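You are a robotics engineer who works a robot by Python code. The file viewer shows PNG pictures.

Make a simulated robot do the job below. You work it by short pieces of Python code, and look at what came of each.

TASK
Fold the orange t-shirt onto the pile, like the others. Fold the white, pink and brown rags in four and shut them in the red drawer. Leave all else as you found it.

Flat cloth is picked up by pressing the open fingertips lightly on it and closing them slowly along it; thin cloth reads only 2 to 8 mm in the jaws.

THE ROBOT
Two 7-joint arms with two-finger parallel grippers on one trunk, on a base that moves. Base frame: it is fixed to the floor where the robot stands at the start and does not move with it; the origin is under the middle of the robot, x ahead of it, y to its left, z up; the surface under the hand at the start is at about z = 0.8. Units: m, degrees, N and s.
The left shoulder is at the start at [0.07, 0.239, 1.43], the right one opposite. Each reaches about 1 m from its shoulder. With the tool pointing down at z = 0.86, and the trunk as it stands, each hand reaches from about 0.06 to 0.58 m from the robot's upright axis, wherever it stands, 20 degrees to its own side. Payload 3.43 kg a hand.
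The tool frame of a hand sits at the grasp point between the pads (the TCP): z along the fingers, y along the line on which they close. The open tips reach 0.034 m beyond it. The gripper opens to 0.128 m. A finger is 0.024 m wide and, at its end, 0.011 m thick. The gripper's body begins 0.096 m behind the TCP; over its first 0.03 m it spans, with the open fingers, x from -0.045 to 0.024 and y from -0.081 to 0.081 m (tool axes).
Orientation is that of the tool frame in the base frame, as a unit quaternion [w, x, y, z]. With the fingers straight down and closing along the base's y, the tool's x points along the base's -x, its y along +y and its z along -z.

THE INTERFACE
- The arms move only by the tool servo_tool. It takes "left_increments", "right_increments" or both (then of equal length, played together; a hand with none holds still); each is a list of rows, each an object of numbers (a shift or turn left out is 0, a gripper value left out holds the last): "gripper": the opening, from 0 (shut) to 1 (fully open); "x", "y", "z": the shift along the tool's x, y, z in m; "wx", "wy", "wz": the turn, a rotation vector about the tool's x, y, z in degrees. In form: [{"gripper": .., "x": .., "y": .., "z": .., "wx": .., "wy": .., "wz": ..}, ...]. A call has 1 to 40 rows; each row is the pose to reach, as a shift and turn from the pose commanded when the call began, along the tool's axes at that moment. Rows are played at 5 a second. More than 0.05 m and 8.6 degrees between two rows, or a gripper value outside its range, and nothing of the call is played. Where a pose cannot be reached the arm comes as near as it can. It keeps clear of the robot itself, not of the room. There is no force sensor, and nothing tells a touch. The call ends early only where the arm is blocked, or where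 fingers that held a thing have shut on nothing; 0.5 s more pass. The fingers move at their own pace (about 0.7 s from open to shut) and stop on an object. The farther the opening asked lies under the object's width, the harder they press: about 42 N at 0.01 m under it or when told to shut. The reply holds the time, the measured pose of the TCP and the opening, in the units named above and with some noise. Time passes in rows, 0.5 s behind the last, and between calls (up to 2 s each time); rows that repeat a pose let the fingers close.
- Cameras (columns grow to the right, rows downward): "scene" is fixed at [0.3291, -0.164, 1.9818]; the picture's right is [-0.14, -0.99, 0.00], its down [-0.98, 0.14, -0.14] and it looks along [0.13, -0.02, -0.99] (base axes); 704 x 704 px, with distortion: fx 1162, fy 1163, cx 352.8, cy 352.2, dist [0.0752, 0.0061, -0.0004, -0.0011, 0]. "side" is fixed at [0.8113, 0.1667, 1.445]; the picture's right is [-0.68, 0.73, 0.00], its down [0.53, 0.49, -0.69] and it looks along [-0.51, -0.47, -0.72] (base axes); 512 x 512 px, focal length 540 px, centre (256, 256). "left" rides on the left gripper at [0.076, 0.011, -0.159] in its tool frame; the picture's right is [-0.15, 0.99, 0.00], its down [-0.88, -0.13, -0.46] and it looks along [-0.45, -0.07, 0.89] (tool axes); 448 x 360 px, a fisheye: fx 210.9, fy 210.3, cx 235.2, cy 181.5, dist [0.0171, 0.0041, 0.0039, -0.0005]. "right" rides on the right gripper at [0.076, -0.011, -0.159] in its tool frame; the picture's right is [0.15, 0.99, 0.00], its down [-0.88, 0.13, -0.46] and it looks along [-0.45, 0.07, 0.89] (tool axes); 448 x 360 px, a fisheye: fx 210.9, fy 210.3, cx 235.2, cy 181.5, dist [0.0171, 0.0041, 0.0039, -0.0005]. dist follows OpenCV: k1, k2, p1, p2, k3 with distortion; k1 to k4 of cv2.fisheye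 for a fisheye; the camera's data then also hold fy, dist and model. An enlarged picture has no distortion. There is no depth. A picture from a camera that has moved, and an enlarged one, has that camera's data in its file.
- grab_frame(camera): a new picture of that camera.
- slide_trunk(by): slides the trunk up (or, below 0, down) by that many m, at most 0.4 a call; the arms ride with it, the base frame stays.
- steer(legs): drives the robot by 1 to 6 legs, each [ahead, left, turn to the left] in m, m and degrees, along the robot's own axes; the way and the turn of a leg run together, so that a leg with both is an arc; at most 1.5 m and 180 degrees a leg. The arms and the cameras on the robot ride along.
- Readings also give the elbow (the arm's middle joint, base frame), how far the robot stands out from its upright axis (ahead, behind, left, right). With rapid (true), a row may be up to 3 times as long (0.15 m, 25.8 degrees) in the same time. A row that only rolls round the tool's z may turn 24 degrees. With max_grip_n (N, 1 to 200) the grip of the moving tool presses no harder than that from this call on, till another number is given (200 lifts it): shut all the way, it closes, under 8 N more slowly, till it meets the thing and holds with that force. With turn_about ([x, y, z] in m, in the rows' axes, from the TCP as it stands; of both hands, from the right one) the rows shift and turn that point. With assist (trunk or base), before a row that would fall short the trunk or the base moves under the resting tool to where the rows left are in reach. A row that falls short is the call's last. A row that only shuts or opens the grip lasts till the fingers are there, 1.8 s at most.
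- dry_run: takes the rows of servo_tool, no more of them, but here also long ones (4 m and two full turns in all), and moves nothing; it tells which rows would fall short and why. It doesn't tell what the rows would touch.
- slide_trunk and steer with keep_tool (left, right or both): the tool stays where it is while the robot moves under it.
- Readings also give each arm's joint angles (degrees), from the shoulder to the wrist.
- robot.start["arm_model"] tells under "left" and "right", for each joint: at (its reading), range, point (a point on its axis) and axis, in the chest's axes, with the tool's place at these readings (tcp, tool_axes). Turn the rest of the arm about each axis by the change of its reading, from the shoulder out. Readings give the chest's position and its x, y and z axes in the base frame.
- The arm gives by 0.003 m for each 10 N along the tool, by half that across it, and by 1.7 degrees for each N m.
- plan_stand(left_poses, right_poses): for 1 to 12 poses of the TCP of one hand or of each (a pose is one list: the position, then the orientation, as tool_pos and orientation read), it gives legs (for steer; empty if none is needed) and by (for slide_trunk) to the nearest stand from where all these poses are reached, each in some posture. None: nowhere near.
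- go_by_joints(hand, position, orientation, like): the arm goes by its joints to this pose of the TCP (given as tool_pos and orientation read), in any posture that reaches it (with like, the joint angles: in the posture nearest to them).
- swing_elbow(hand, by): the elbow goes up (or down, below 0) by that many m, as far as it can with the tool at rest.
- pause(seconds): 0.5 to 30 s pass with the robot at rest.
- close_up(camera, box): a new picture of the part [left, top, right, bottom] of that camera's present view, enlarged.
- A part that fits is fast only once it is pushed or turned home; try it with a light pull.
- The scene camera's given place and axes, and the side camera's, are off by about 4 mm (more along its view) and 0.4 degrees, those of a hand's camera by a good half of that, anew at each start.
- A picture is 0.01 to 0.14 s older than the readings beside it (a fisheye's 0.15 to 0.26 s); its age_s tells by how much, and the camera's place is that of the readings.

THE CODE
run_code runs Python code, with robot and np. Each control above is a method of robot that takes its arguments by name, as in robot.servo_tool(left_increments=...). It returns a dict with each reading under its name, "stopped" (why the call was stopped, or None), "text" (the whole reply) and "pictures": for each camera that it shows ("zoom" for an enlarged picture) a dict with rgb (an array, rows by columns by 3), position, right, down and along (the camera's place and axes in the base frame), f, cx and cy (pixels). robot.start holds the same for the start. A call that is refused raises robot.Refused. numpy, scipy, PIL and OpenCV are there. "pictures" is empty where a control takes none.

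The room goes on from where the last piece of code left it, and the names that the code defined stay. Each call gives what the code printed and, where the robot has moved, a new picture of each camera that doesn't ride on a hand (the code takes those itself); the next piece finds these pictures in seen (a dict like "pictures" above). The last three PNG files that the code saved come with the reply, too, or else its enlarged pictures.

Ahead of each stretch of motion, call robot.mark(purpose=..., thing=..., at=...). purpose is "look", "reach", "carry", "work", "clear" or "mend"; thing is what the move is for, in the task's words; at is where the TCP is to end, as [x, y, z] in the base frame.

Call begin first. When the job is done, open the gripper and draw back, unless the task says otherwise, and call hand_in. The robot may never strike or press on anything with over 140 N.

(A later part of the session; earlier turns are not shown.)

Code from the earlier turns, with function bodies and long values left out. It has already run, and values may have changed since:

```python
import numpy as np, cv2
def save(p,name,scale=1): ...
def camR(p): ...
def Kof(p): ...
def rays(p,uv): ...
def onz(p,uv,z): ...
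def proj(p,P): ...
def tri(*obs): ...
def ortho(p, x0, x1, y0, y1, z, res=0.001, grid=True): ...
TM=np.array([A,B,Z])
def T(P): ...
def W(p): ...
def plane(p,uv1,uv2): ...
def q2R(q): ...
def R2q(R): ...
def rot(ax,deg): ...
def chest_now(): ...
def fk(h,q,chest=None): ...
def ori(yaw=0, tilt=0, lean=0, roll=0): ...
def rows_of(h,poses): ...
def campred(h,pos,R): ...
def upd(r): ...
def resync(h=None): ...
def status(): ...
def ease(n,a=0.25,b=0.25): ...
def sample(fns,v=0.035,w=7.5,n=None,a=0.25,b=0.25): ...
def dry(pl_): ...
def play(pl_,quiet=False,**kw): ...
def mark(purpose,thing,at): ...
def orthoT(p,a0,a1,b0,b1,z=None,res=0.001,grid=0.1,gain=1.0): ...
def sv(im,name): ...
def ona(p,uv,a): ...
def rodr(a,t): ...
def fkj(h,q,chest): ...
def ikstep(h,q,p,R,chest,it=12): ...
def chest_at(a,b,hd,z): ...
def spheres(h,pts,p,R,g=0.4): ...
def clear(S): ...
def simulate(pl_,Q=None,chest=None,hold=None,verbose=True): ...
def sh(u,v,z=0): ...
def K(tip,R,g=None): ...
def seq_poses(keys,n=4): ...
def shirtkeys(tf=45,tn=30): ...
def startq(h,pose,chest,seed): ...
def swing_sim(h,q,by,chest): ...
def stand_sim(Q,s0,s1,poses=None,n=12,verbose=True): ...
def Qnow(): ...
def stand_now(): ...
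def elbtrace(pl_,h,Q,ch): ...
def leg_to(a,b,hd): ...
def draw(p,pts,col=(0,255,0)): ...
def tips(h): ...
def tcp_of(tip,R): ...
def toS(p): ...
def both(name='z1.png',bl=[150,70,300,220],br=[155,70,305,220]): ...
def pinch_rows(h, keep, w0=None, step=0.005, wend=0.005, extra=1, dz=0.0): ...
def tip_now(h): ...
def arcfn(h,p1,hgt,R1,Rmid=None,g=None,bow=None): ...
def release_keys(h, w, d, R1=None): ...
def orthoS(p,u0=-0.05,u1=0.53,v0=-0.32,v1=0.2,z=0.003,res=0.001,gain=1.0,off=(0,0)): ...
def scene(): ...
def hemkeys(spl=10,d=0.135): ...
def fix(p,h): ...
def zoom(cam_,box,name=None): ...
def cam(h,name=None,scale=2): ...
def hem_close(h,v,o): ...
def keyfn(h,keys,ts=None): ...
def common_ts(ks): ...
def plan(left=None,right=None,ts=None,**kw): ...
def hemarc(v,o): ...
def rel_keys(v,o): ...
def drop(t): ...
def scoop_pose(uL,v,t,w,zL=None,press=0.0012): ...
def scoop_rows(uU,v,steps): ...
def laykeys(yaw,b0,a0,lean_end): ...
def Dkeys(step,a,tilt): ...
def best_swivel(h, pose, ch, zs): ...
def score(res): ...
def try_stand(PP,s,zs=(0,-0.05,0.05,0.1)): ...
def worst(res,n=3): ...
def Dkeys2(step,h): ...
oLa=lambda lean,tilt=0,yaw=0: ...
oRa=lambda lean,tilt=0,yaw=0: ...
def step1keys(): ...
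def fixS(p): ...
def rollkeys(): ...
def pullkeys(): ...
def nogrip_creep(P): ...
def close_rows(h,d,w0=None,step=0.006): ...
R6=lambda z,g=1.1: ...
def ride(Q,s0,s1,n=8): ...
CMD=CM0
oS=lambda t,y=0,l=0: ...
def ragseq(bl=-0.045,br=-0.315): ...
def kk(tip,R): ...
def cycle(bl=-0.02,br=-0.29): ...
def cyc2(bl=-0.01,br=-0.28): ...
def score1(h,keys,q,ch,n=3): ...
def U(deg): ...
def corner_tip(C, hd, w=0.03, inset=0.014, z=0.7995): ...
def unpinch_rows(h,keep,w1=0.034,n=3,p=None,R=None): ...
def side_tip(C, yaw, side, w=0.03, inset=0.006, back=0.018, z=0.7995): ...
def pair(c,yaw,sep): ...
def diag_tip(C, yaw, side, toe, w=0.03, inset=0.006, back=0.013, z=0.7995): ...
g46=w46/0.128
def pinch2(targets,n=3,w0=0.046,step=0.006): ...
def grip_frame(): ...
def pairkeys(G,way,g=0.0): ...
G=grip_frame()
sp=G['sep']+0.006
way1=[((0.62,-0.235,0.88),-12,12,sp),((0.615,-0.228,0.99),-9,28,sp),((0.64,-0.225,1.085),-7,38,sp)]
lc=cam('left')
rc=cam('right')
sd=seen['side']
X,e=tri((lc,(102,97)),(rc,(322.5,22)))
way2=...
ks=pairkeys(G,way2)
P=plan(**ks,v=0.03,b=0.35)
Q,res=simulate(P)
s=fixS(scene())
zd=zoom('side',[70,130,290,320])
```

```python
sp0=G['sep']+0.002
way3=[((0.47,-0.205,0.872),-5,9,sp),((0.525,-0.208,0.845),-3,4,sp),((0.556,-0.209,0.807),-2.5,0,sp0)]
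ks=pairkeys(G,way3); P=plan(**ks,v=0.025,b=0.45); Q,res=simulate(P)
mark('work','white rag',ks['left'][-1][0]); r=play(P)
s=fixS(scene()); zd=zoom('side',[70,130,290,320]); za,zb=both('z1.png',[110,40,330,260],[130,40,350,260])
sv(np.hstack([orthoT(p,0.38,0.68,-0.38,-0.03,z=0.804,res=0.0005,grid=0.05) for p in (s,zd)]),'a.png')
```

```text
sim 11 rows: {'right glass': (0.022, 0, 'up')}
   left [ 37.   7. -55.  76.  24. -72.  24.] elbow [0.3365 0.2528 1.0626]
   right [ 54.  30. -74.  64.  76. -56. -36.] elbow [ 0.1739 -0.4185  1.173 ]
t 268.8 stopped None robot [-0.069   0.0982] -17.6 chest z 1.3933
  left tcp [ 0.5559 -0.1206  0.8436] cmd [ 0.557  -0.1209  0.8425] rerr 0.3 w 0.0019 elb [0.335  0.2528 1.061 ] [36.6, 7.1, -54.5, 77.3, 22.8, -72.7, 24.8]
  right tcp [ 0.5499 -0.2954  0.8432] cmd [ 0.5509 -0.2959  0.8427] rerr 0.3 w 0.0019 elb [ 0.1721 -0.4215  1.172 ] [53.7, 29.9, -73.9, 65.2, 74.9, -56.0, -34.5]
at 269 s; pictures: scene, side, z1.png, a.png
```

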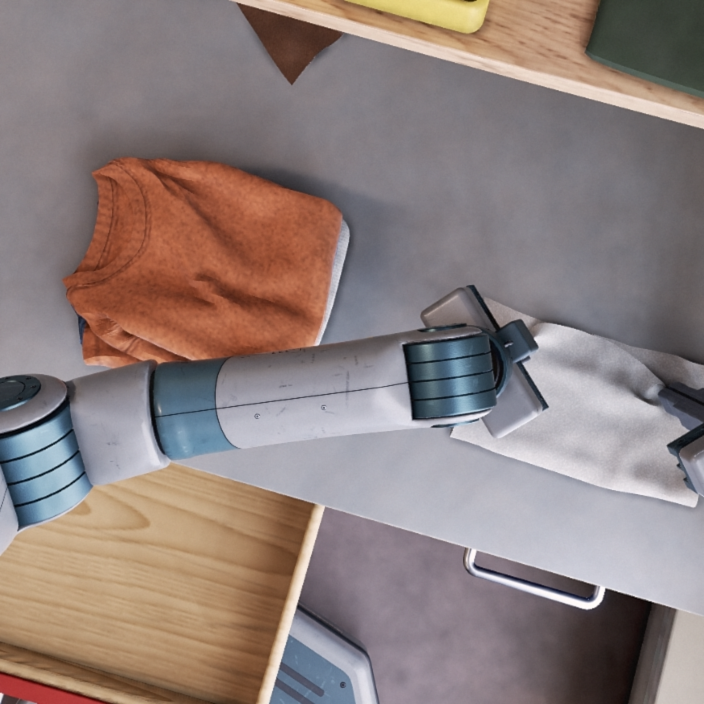

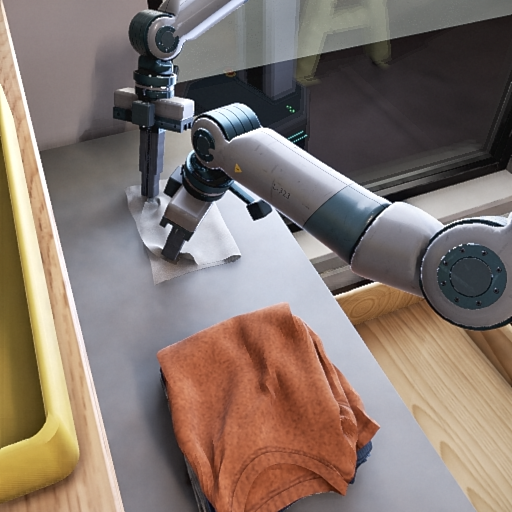

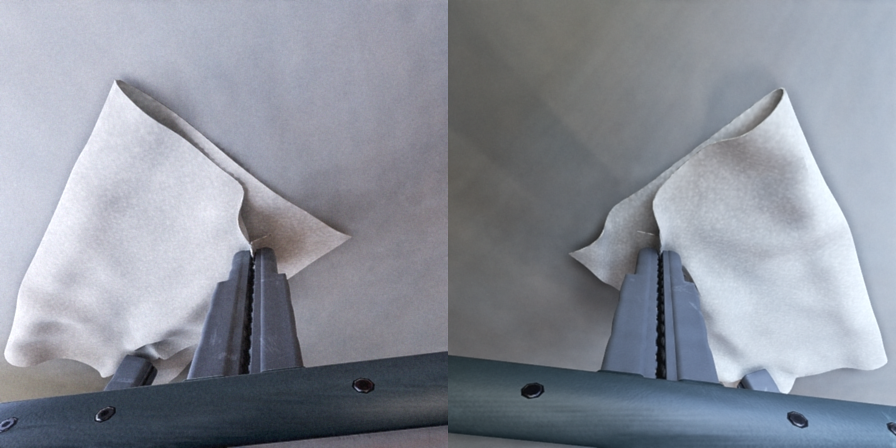

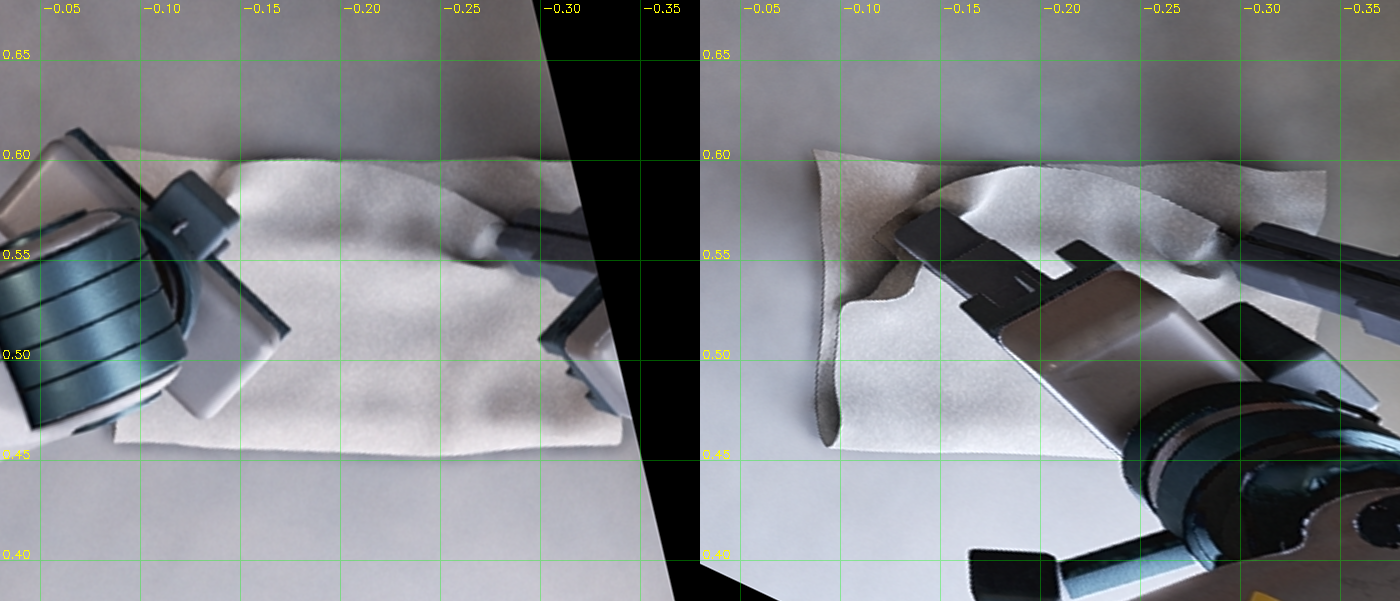

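```python
def unpinch2(hands,dz=-0.005,w1=0.050,n=4):
    P={}
    for h,keep in hands.items():
        p,R=CMD[h]; p=p+np.array([0,0,dz]); rr=unpinch_rows(h,keep,w1,n,p,R)
        gs=[0.0,0.0]+[x[2] for x in rr]; rr=[(p,R,0.0)]+rr+[rr[-1]]
        P[h]=[(q,R_,g) for (q,R_,_),g in zip(rr,gs)]
    return P
P=unpinch2({'left':U(-135),'right':U(135)},dz=-0.0055)
mark('clear','white rag',T(P['left'][-1][0])); r=play(P)
za,zb=both('z1.png',[110,40,330,260],[130,40,350,260]); zd=zoom('side',[90,150,260,300],'a.png')
```

```text
t 270.3 stopped None robot [-0.0689  0.0982] -17.6 chest z 1.3933
  left tcp [ 0.5723 -0.1043  0.838 ] cmd [ 0.5733 -0.1039  0.837 ] rerr 0.3 w 0.0503 elb [0.3407 0.262  1.063 ] [36.9, 8.5, -53.7, 75.9, 24.4, -71.1, 22.5]
  right tcp [ 0.5669 -0.3114  0.8384] cmd [ 0.5679 -0.3121  0.8372] rerr 0.5 w 0.0496 elb [ 0.1866 -0.4073  1.172 ] [54.4, 27.4, -72.5, 57.5, 77.7, -56.3, -41.0]
at 270 s; pictures: scene, side, z1.png, a.png
```

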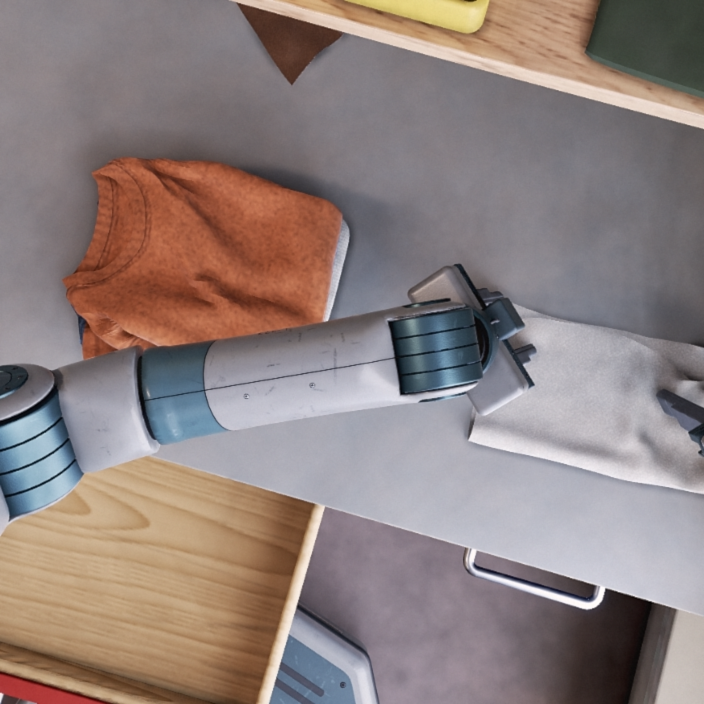

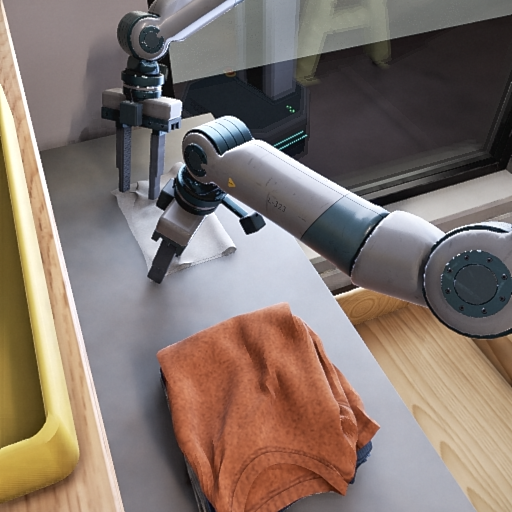

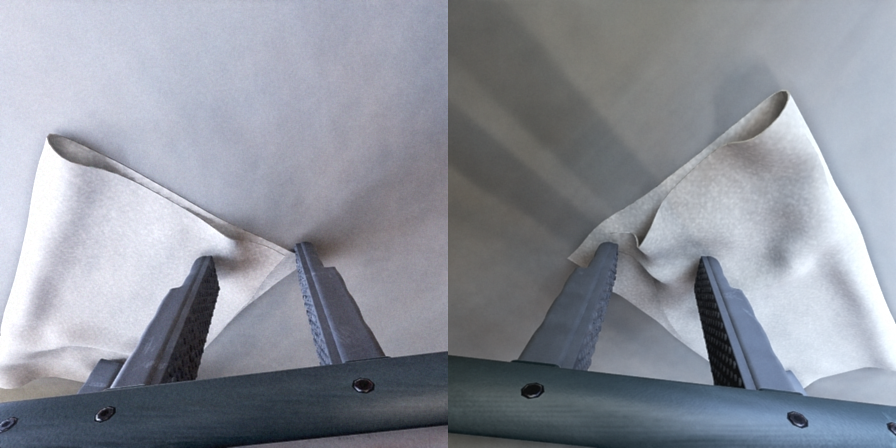

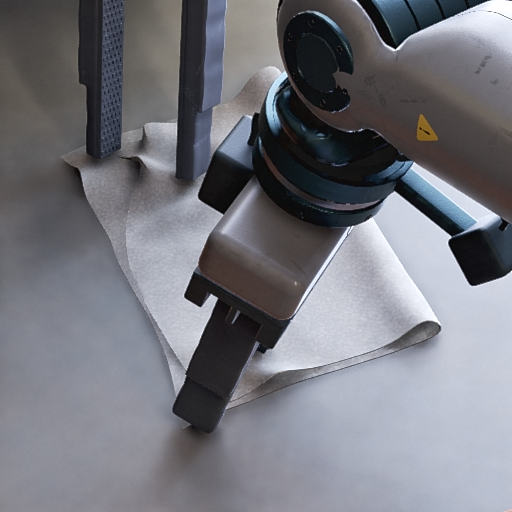

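```python
sv(np.hstack([orthoT(za,0.42,0.66,-0.25,-0.05,z=0.804,res=0.0004,grid=0.05),orthoT(zb,0.42,0.66,-0.40,-0.20,z=0.804,res=0.0004,grid=0.05)]),'a.png')
ZD=0.679
Ql=Qnow()
Lk=[kk(tip_now('left'),CMD['left'][1]),kk((0.57,-0.08,0.86),ori(-42,25)),kk((0.60,0.10,0.94),ori(-30,32)),kk((0.70,0.30,0.93),ori(-25,38))]
Ql,_=simulate({'left':seq_poses(Lk,4)},Qnow())
for tau in (8,16,24):
  for b1 in (0.05,0.275):
    Rk=[kk(tip_now('right'),CMD['right'][1]),kk((0.53,-0.315,0.84),ori(0,tau)),kk((0.53,-0.315,0.80),ori(0,tau)),kk((0.52,-0.22,0.93),ori(0,tau,15)),kk((0.45,-0.12,1.02),ori(0,tau,30)),kk((0.27,0.03,1.0),ori(0,tau,30)),kk((0.245,b1,0.88),ori(0,tau,20)),kk((0.245,b1+0.13,0.76),ori(0,tau,15)),kk((0.245,b1+0.062,ZD+0.005),ori(0,tau,0))]
    print(tau,b1); Q=dict(Ql); simulate({'right':seq_poses(Rk,4)},Q)
```

```text
sim 12 rows: {}
   left [ 21.  52. -29. 100.  42. -58.  22.] elbow [0.2911 0.5821 1.1441]
8 0.05
sim 32 rows: {'right lim': (6.852, 19, 'j4'), 'right drawerR': (0.037, 31, 'body')}
   right [ 29.   4. -97.  91.  21. -82.  78.] elbow [ 0.1251 -0.2064  1.0174]
8 0.275
sim 32 rows: {'right ik': (-0.121, 31, ''), 'right lim': (3.173, 31, 'j2'), 'right drawerL': (0.035, 31, 'body'), 'right trunk': (-0.001, 31, '')}
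   right [ 22. -20. -99.  61.  19. -85.  79.] elbow [ 0.1132 -0.0218  1.0275]
16 0.05
sim 32 rows: {'right ik': (-0.034, 19, ''), 'right lim': (4.042, 20, 'j4'), 'right drawerR': (0.035, 31, 'body'), 'right trunk': (0.028, 31, '')}
   right [ 23.   6. -95.  94.   7. -83.  78.] elbow [ 0.0846 -0.2071  0.9988]
16 0.275
sim 32 rows: {'right ik': (-0.114, 29, ''), 'right lim': (4.228, 31, 'j2'), 'right drawerL': (0.034, 31, 'body'), 'right trunk': (-0.005, 31, '')}
   right [  20.  -19. -103.   65.   10.  -84.   83.] elbow [ 0.1017 -0.0262  1.0204]
24 0.05
sim 32 rows: {'right ik': (-0.031, 19, ''), 'right lim': (3.195, 21, 'j4'), 'right drawerF': (0.037, 31, 'cam'), 'right drawerR': (0.031, 31, 'body'), 'right trunk': (-0.002, 27, '')}
   right [ 16.   7. -91.  95.  -7. -81.  75.] elbow [ 0.0346 -0.2035  0.9819]
24 0.275
sim 32 rows: {'right ik': (-0.116, 31, ''), 'right lim': (3.36, 20, 'j4'), 'right drawerF': (0.037, 31, 'cam'), 'right drawerL': (0.029, 31, 'body'), 'right trunk': (-0.05, 31, '')}
   right [ 12. -18. -98.  63.  -9. -83.  80.] elbow [ 0.0523 -0.0189  1.0034]
at 270 s; pictures: a.png
```

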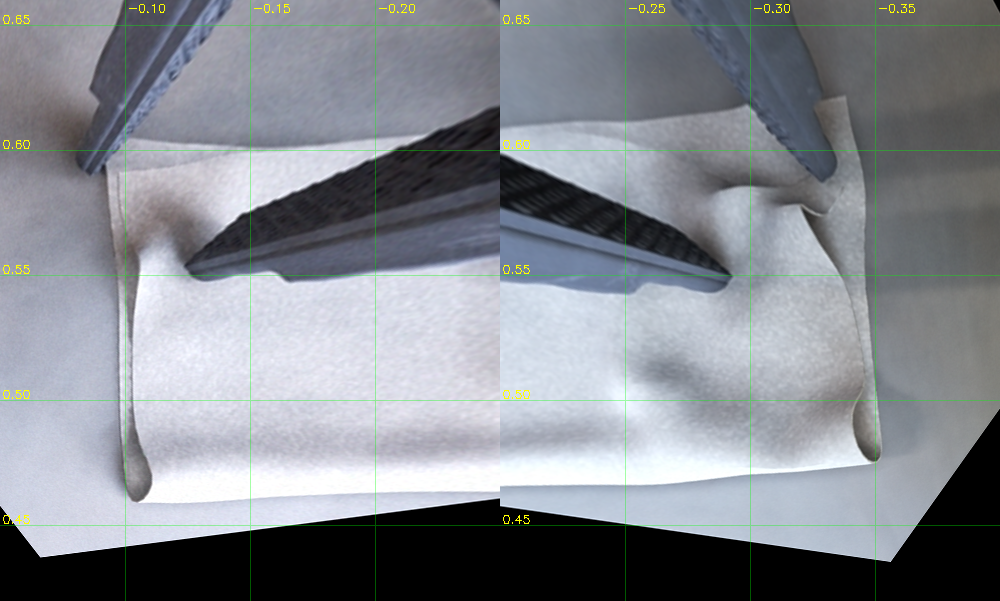

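```python
zb=zoom('right',[185,110,275,200]); zd=zoom('side',[108,165,168,225]); zl=zoom('left',[130,170,210,250])
sv(cv2.resize(np.hstack([zb['rgb'],cv2.resize(zd['rgb'],(448,448)),zl['rgb']]),None,fx=1.2,fy=1.2,interpolation=cv2.INTER_CUBIC),'a.png')
```

```text
at 270 s; pictures: a.png
```

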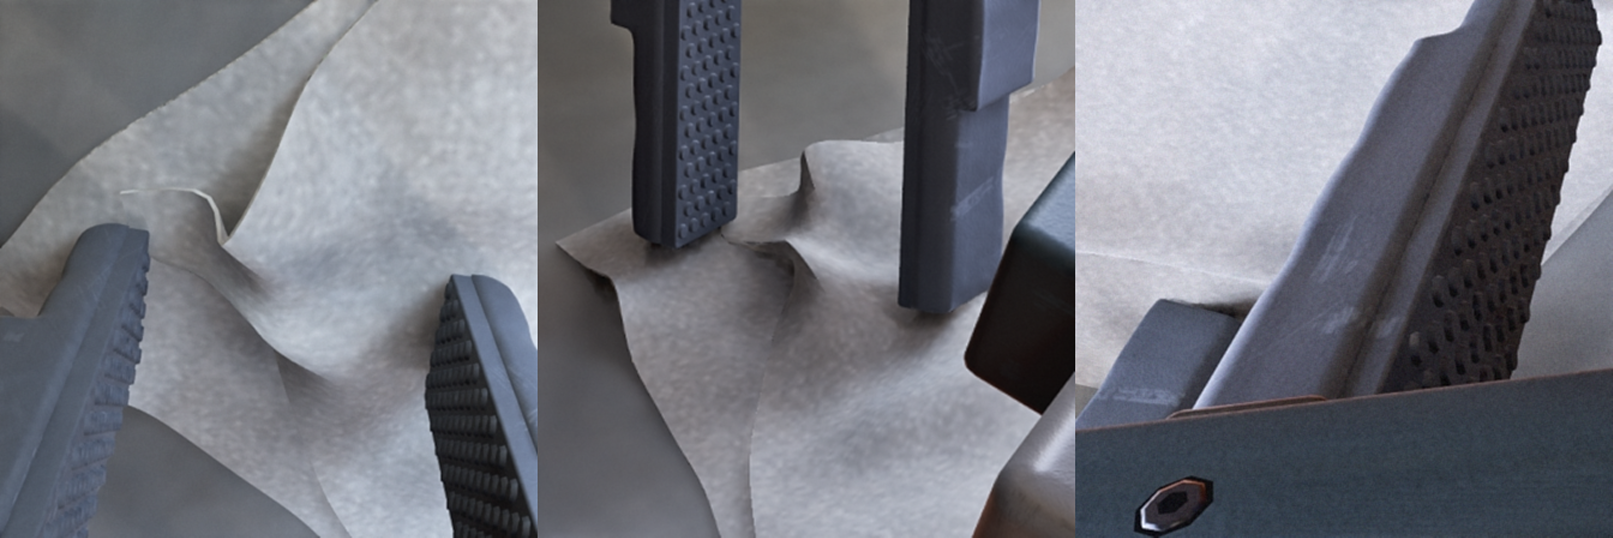

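```python
w52=0.052; g52=w52/0.128
Rs=ori(2,9); ts_=np.array([0.522,-0.137,0.7995])
l0=tip_now('left'); r0=tip_now('right')
kL=[K(l0+[0,0.002,0.035],CMD['left'][1]),K((0.59,0.0,0.915),ori(-40,28)),K((0.63,0.13,0.95),ori(-32,33)),K((0.69,0.27,0.94),ori(-28,38),g46)]
kR=[K(r0+[0,0,0.035],CMD['right'][1]),K((0.555,-0.275,0.85),ori(32,18)),K((0.535,-0.19,0.85),ori(14,12)),K(ts_+[0,0,0.035],Rs,g52)]
P=plan(left=kL,right=kR,ts=[0.17,0.45,0.72,1],v=0.04)
Q,res=simulate(P); d=dry(P)
Rk=[kk(ts_+[0,0,0.035],Rs),kk(ts_,Rs),kk((0.51,-0.16,0.92),ori(2,9,5)),kk((0.43,-0.11,1.005),ori(0,9,20)),kk((0.28,0.04,0.99),ori(0,9,25)),kk((0.24,0.23,0.885),ori(0,9,20)),kk((0.24,0.14,0.82),ori(0,9,10)),kk((0.24,0.052,0.755),ori(0,9,0)),kk((0.24,0.118,ZD+0.005),ori(0,9,0))]
simulate({'right':seq_poses(Rk,4)},Q)
if 'every row' in d['text'] and res['arms'][0]>0.02:
    mark('reach','white rag',kR[-1][0]); r=play(P)
    lc=cam('left'); zb=zoom('right',[110,20,370,280])
    sv(np.hstack([orthoT(zb,0.40,0.68,-0.38,-0.03,z=0.804,res=0.0005,grid=0.05)]),'a.png'); sv(orthoT(lc,0.65,1.05,0.0,0.55,z=0.805,res=0.0007,grid=0.05),'b.png')
```

```text
sim 18 rows: {'left shelf': (0.048, 17, 'body')}
   left [ 22.  50. -29. 103.  41. -61.  21.] elbow [0.2961 0.5718 1.1377]
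   right [ 54.  17. -77.  80.  50. -78.  42.] elbow [ 0.2239 -0.3435  1.1535]
18 rows: every row is in reach
sim 32 rows: {'right lim': (8.747, 15, 'j4'), 'right drawerR': (0.039, 31, 'body'), 'right trunk': (0.044, 23, '')}
   right [  30.    3. -100.   91.   20.  -82.   81.] elbow [ 0.1312 -0.2034  1.0202]
t 275.2 stopped None robot [-0.0689  0.0982] -17.6 chest z 1.3929
  left tcp [0.6777 0.2751 0.9739] cmd [0.6792 0.2758 0.9736] rerr 0.2 w 0.0474 elb [0.294  0.5697 1.136 ] [22.2, 49.6, -28.6, 103.4, 41.2, -61.5, 20.7]
  right tcp [ 0.526  -0.1367  0.87  ] cmd [ 0.5269 -0.1368  0.8697] rerr 0.2 w 0.0525 elb [ 0.2228 -0.3462  1.154 ] [54.2, 17.7, -77.5, 80.5, 50.2, -77.8, 42.2]
at 275 s; pictures: scene, side, a.png, b.png
```

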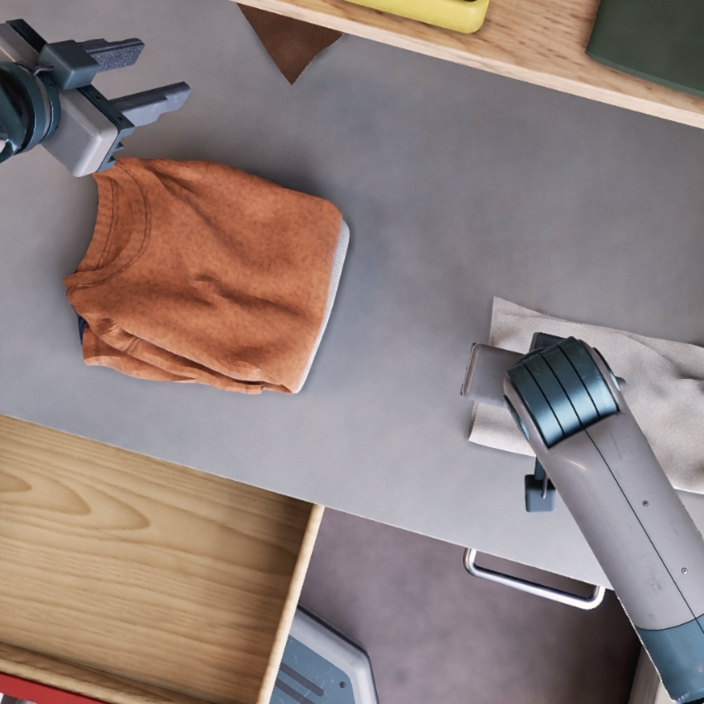

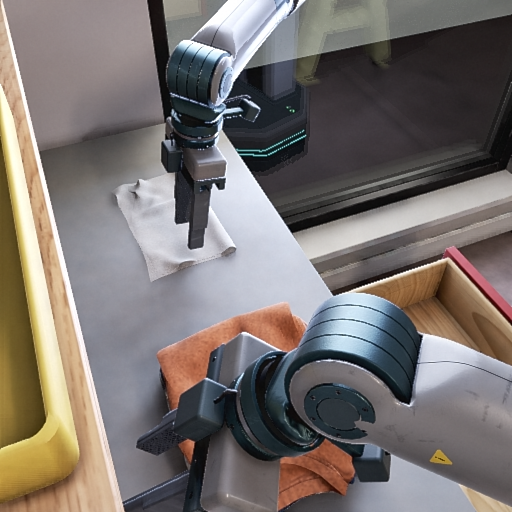

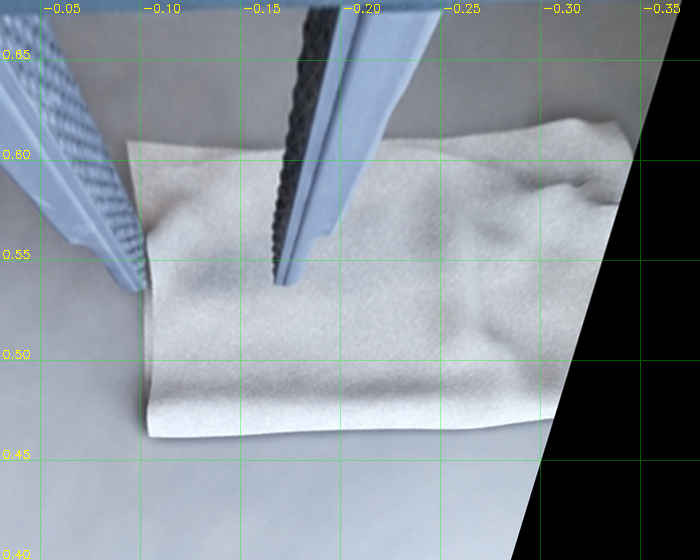

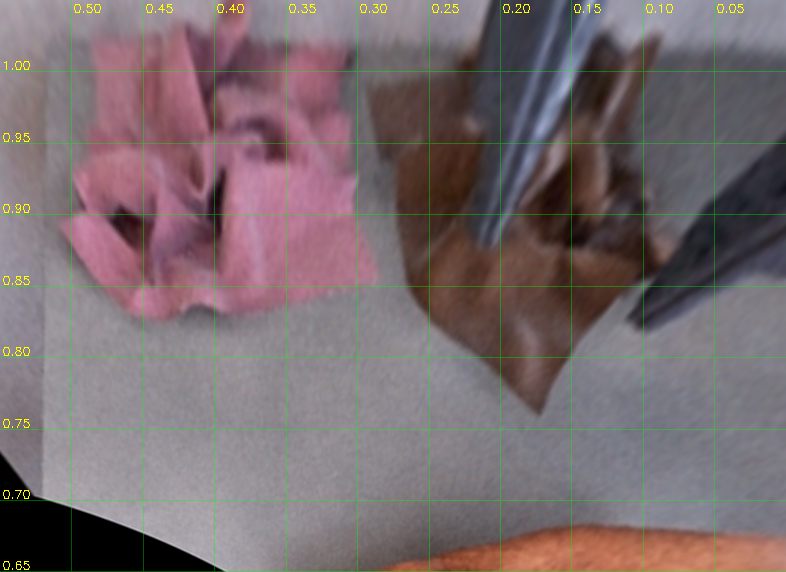

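```python
ts_=np.array([0.524,-0.141,0.799])
P=pinch2({'right':(ts_,Rs,None)},w0=w52)
mark('reach','white rag',tcp_of(ts_,Rs)); r=play(P)
zb=zoom('right',[130,50,350,270],'z1.png'); zd=zoom('side',[110,160,260,310],'z2.png')
```

```text
t 293.2 stopped None robot [-0.0689  0.0982] -17.6 chest z 1.3929
  left tcp [0.677  0.2755 0.9746] cmd [0.6792 0.2758 0.9736] rerr 0.2 w 0.0474 elb [0.294  0.5697 1.136 ] [22.2, 49.7, -28.6, 103.5, 41.2, -61.5, 20.8]
  right tcp [ 0.5287 -0.1407  0.8376] cmd [ 0.5289 -0.1408  0.8342] rerr 0.2 w 0.0107 elb [ 0.2192 -0.3358  1.142 ] [52.3, 16.4, -77.8, 75.4, 48.9, -74.3, 39.6]
at 293 s; pictures: scene, side, z1.png, z2.png
```

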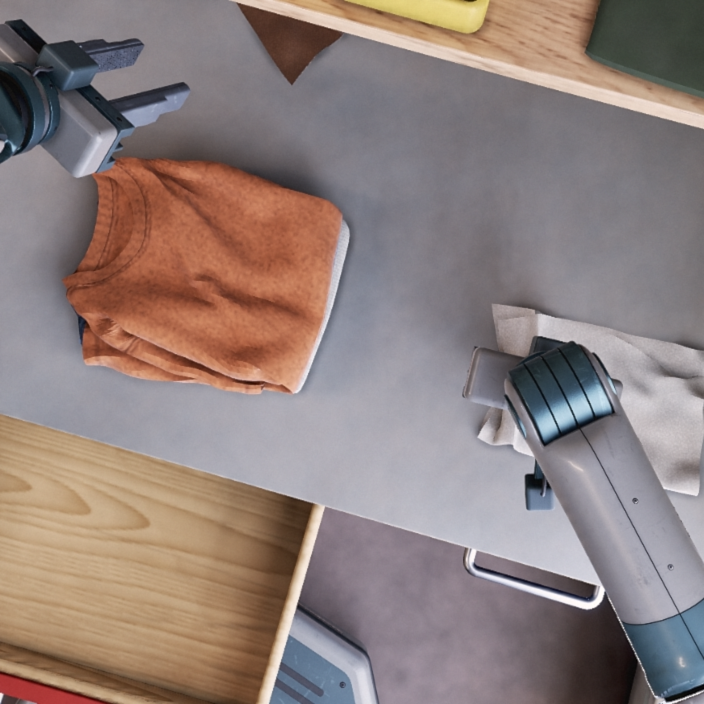

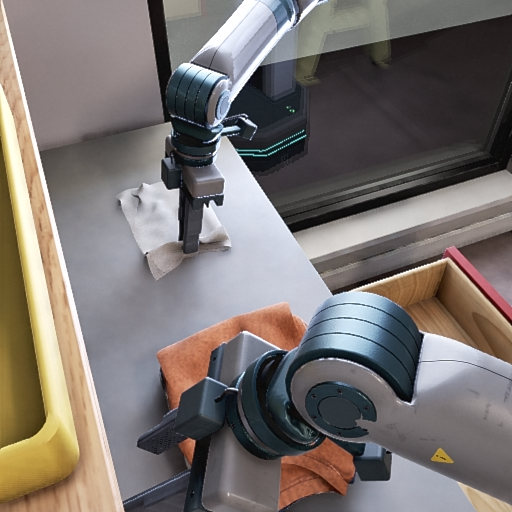

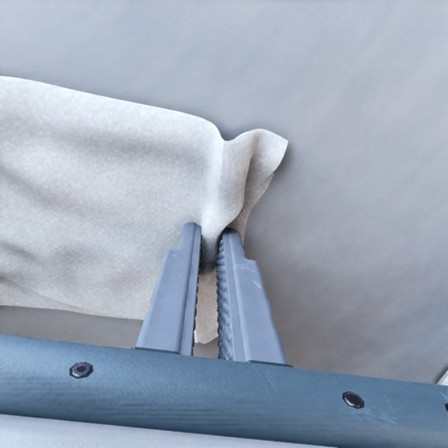

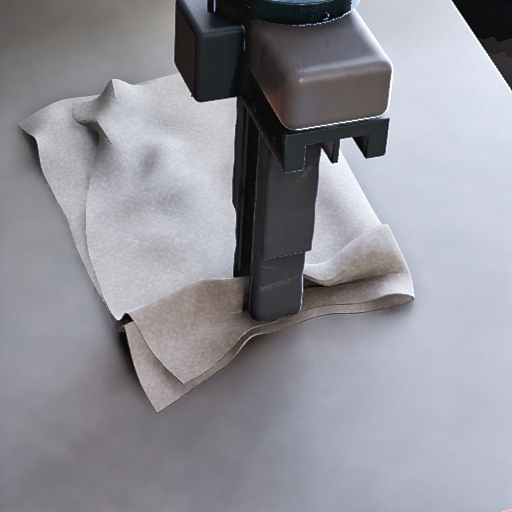

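```python
print(r['text'][:1200])
g=robot.grab_frame(camera='right'); print({k:v for k,v in g.items() if k not in('pictures','text')}); print(g['text'][:600])
zb=zoom('right',[205,120,275,200]); zd=zoom('side',[160,215,230,285])
sv(np.hstack([cv2.resize(zb['rgb'],(700,700),interpolation=cv2.INTER_CUBIC),cv2.resize(zd['rgb'],(700,700),interpolation=cv2.INTER_CUBIC)]),'a.png')
```

```text
t: 293.2
left_tool_pos: [0.7305, -0.025, 0.9746]
left_orientation: [0.292, 0.415, 0.849, -0.145]
left_width: 0.0474
left_joint angles: [22.2, 49.7, -28.6, 103.5, 41.2, -61.5, 20.8]
left_elbow: [0.501, 0.4, 1.136]
right_tool_pos: [0.4252, -0.3443, 0.8376]
right_orientation: [0.078, 0.19, 0.979, -0.016]
right_width: 0.0107
right_joint angles: [52.3, 16.4, -77.8, 75.4, 48.9, -74.3, 39.6]
right_elbow: [0.063, -0.396, 1.142]
right joints allow a turn about the tool's z of: [170.0, -230.0]
trunk travel left (down, up): [-0.874, 0.066]
robot x, y, heading: [-0.0228, 0.1178, -41.7]
stands out: [0.7, 0.3, 0.64, 0.41]
chest position: [-0.0176, 0.1191, 1.3929]
chest axes: [[0.7479, -0.6638, -0.0031], [0.6638, 0.7479, -0.0013], [0.0032, -0.0011, 1.0]]
{'stopped': None, 'taken': ''}
taken
at 293 s; pictures: a.png
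```

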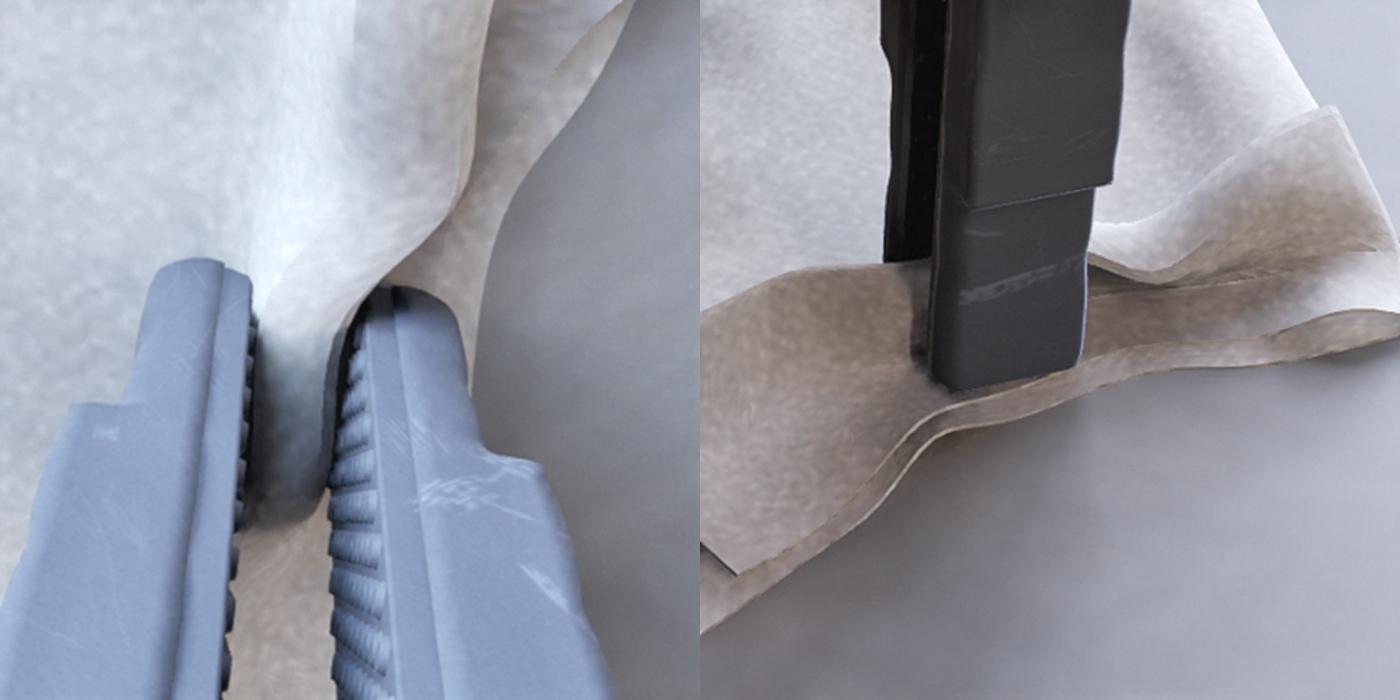

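```python
kR=[K((0.52,-0.15,0.85),ori(2,9,0),0.0),K((0.50,-0.16,0.93),ori(2,9,8)),K((0.44,-0.125,1.005),ori(0,9,20))]
P=plan(right=kR,v=0.028,b=0.4); Q,res=simulate(P)
mark('carry','white rag',kR[-1][0]); r=play(P)
rc=cam('right','c.png'); zd=zoom('side',[130,60,370,300],'z2.png')
```

```text
sim 12 rows: {}
   right [ 55.  34. -63. 109.  71. -83.  50.] elbow [ 0.1617 -0.4418  1.1933]
t 296.0 stopped None robot [-0.0689  0.0982] -17.6 chest z 1.3942
  left tcp [0.6772 0.2752 0.9745] cmd [0.6792 0.2758 0.9736] rerr 0.2 w 0.0474 elb [0.294  0.5697 1.137 ] [22.1, 49.6, -28.6, 103.4, 41.2, -61.4, 20.7]
  right tcp [ 0.4433 -0.1375  1.0386] cmd [ 0.4443 -0.137   1.038 ] rerr 0.1 w 0.0107 elb [ 0.1621 -0.4457  1.195 ] [55.5, 33.7, -63.9, 109.6, 70.6, -82.3, 50.7]
at 298 s; pictures: scene, side, c.png, z2.png
```

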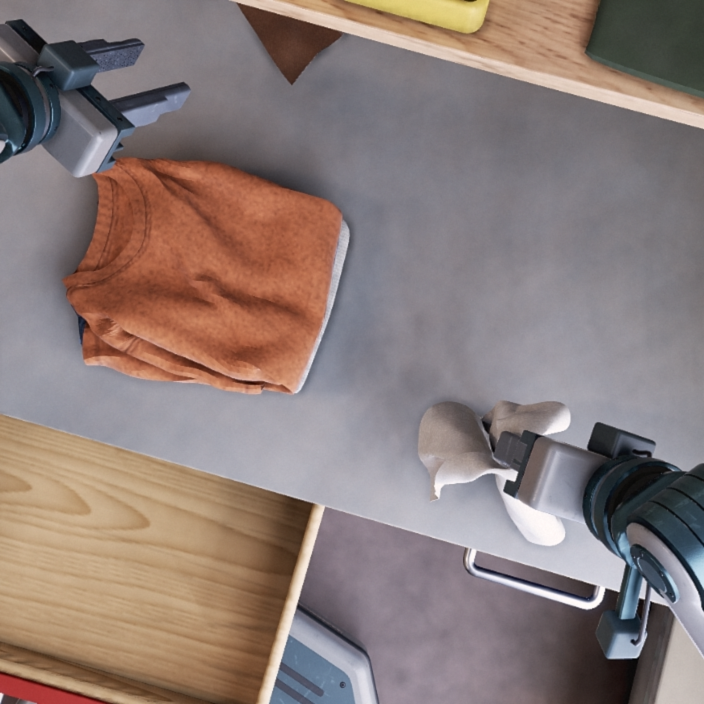

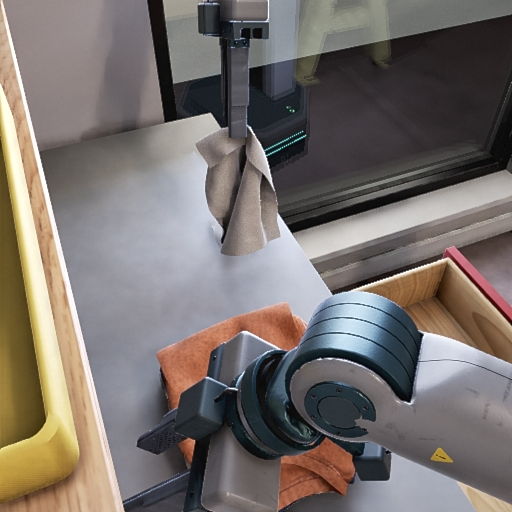

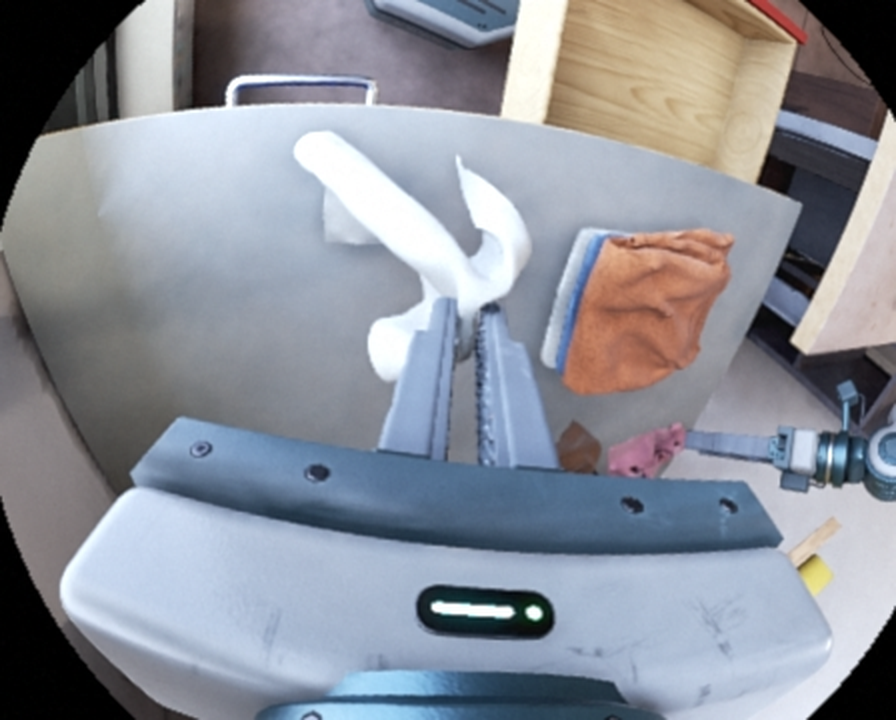

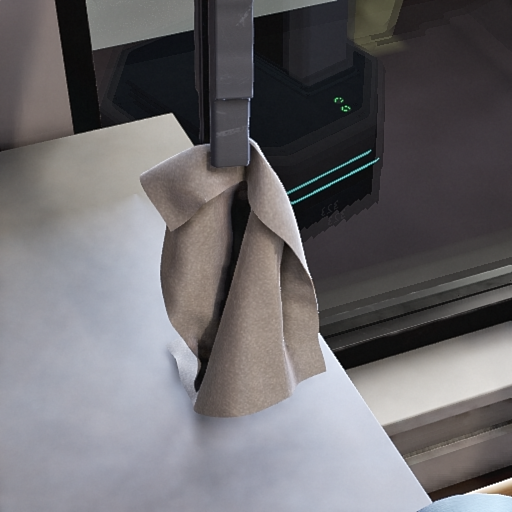

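```python
zs=fixS(zoom('scene',[400,380,600,580],'a.png')); zb=zoom('right',[130,50,290,210]); sv(cv2.resize(zb['rgb'],None,fx=1.7,fy=1.7,interpolation=cv2.INTER_CUBIC),'b.png')
zd=zoom('side',[175,115,315,265]); lc=cam('left'); print(proj(lc,W([[0.44,-0.125,0.9]])))
sv(np.hstack([cv2.resize(np.clip(zd['rgb']*1.3,0,255).astype(np.uint8),(720,720),interpolation=cv2.INTER_CUBIC),cv2.resize(lc['rgb'],(896,720),interpolation=cv2.INTER_CUBIC)]),'c.png')
```

```text
[[-11.4406 170.1173]]
at 298 s; pictures: a.png, b.png, c.png
```

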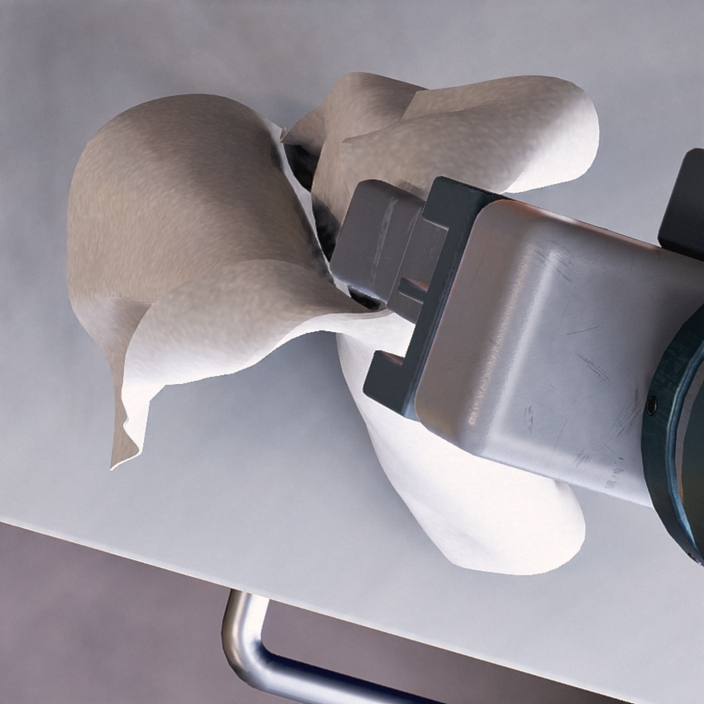

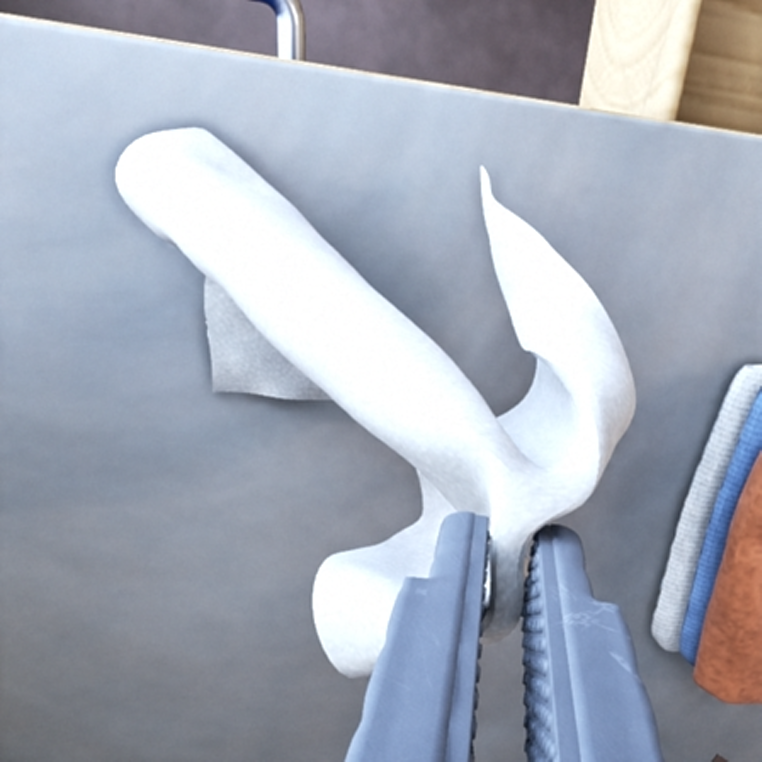

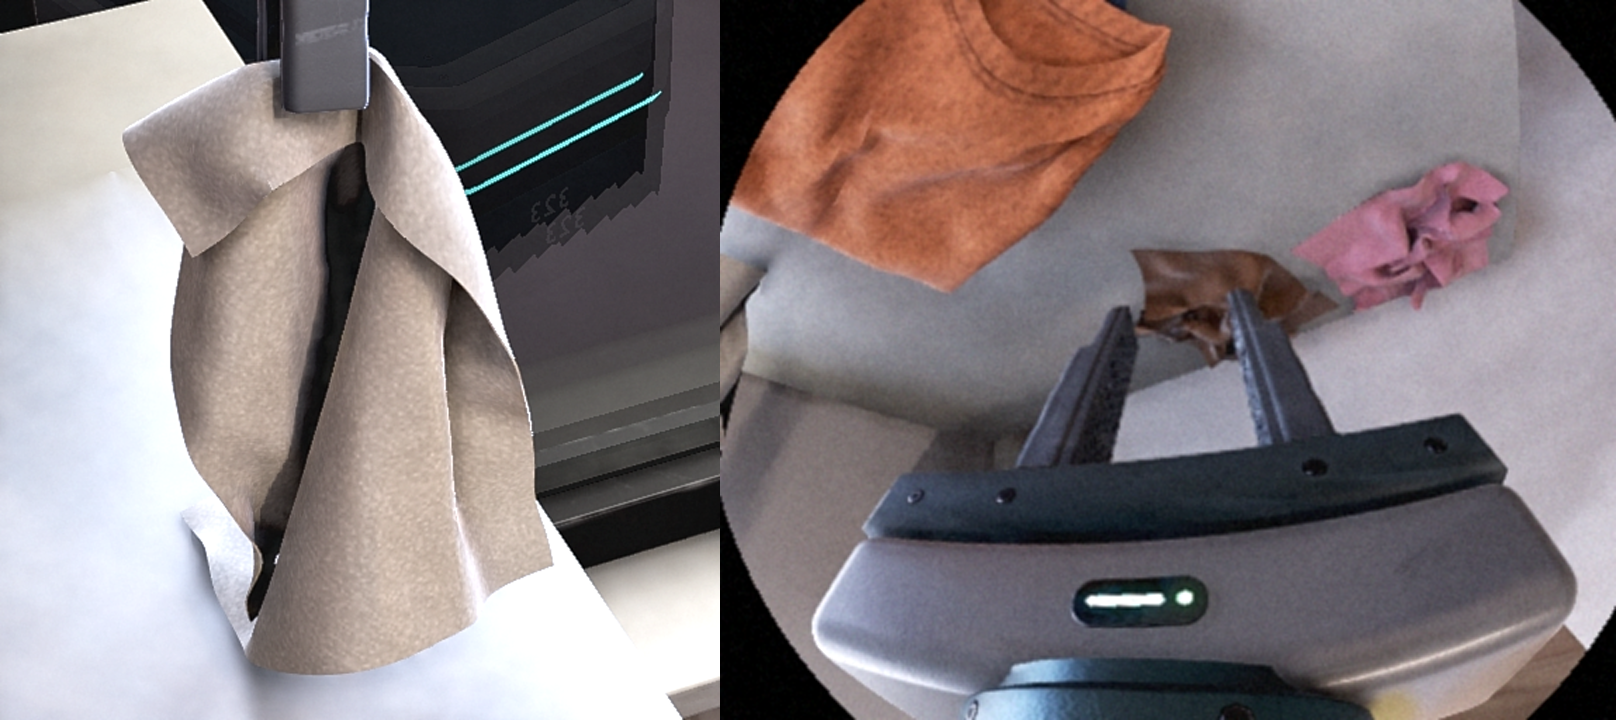

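```python
k=512/720
X,e=tri((zs,(111,469)),(zb,(483/1.7,167/1.7)),(zd,(552*k,566*k))); print('corner',T(X),e)
X,e=tri((zs,(111,469)),(zb,(483/1.7,167/1.7))); print('corner 2 views',T(X),e, proj(zd,[X])/k)
X,e=tri((zs,(111,469)),(zd,(552*k,566*k))); print('corner 2 views',T(X),e, proj(zb,[X])*1.7)
for z in (0.84,0.86,0.88,0.9,0.93,0.96):
    print(z,[T(onz(zs,[uv],z))[0][:2].round(3).tolist() for uv in [(111,469),(140,450),(150,405),(165,385),(250,362),(75,300),(110,350)]])
print([ (T(rays(zd,[[u*k,v*k]]))[0]) for u,v in [(552,566)]], T(zd['position']))
for b_ in (-0.05,-0.06):
    o=T(zd['position'])
    print(b_,[ (o+rr*(b_-o[1])/rr[1]).round(3).tolist() for rr in [T(rays(zd,[[u*k,v*k]]))[0] for u,v in [(552,566),(535,480),(528,410),(515,365),(455,280),(487,597),(470,625)]]])
```

```text
corner [ 0.3809 -0.0873  0.8339] [0.0014924560030953582, 0.001159163314276738, 0.0003949871085219028]
corner 2 views [ 0.3806 -0.0877  0.8366] [0.001216712680650704, 0.0012167126806507745] [[553.7548 558.5236]]
corner 2 views [ 0.3801 -0.088   0.8326] [0.000734343845299808, 0.0007343438452998642] [[480.3567 160.2457]]
0.84 [[0.379, -0.087], [0.387, -0.093], [0.399, -0.093], [0.406, -0.095], [0.418, -0.116], [0.421, -0.065], [0.411, -0.078]]
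0.86 [[0.379, -0.086], [0.386, -0.092], [0.398, -0.092], [0.405, -0.094], [0.417, -0.115], [0.42, -0.064], [0.41, -0.077]]
0.88 [[0.379, -0.085], [0.386, -0.091], [0.398, -0.09], [0.404, -0.093], [0.416, -0.113], [0.419, -0.063], [0.409, -0.076]]
0.9 [[0.378, -0.083], [0.385, -0.089], [0.397, -0.089], [0.403, -0.091], [0.415, -0.111], [0.418, -0.063], [0.408, -0.075]]
0.93 [[0.378, -0.081], [0.384, -0.087], [0.396, -0.087], [0.402, -0.089], [0.414, -0.108], [0.416, -0.061], [0.407, -0.073]]
0.96 [[0.377, -0.079], [0.384, -0.085], [0.395, -0.085], [0.401, -0.087], [0.412, -0.106], [0.415, -0.06], [0.405, -0.071]]
[array([-0.3289, -0.6445, -0.6902])] [0.6725 0.4834 1.445 ]
-0.05 [[0.4, -0.05, 0.874], [0.408, -0.05, 0.913], [0.411, -0.05, 0.942], [0.416, -0.05, 0.961], [0.436, -0.05, 0.998], [0.423, -0.05, 0.868], [0.429, -0.05, 0.858]]
-0.06 [[0.395, -0.06, 0.863], [0.403, -0.06, 0.903], [0.406, -0.06, 0.933], [0.411, -0.06, 0.952], [0.431, -0.06, 0.989], [0.418, -0.06, 0.858], [0.424, -0.06, 0.847]]
at 298 s; pictures: none, as the robot has not moved
```

```python
def Rz(deg): return TM.T@rot([0,0,1],deg)@TM
def tipc(tip,R,g=None): return (np.array(tip)-T(R[:,2])*0.034,R,g)      # key from the centre of the fingertips
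RR3=Rz(-60)@ori(0,9,38); RL3=ori(-42,58)
kR=[K((0.52,-0.17,1.03),Rz(-28)@ori(0,9,29),0.0),tipc((0.60,-0.225,1.045),RR3)]
kL=[K((0.62,0.10,0.975),ori(-36,45)),tipc((0.555,-0.095,0.925),RL3,0.05/0.128)]
P=plan(left=kL,right=kR,ts=[0.5,1],v=0.035,w=5,b=0.4); Q,res=simulate(P); d=dry(P)
if 'every row' in d['text'] and res['arms'][0]>0.02 and res['left pile'][0]>0.015:
    mark('mend','white rag',kL[-1][0]); r=play(P)
```

```text
sim 18 rows: {'left shelf': (0.048, 0, 'body')}
   left [ 18.  17. -45. 106.  -2. -54.  30.] elbow [0.2419 0.3626 1.0029]
   right [ 50.  32. -51. 101.  46. -72.  98.] elbow [ 0.1531 -0.4306  1.1681]
18 rows: every row is in reach
t 303.0 stopped None robot [-0.069   0.0982] -17.6 chest z 1.3933
  left tcp [ 0.5322 -0.0758  0.944 ] cmd [ 0.5336 -0.0757  0.943 ] rerr 0.3 w 0.0503 elb [0.2434 0.3619 1.005 ] [18.0, 17.0, -45.7, 107.1, -1.5, -54.6, 31.1]
  right tcp [ 0.5777 -0.2315  1.0717] cmd [ 0.5794 -0.2307  1.0715] rerr 0.4 w 0.0104 elb [ 0.1496 -0.4348  1.165 ] [49.6, 32.1, -51.1, 102.2, 45.2, -71.5, 98.5]
at 303 s; pictures: scene, side
```

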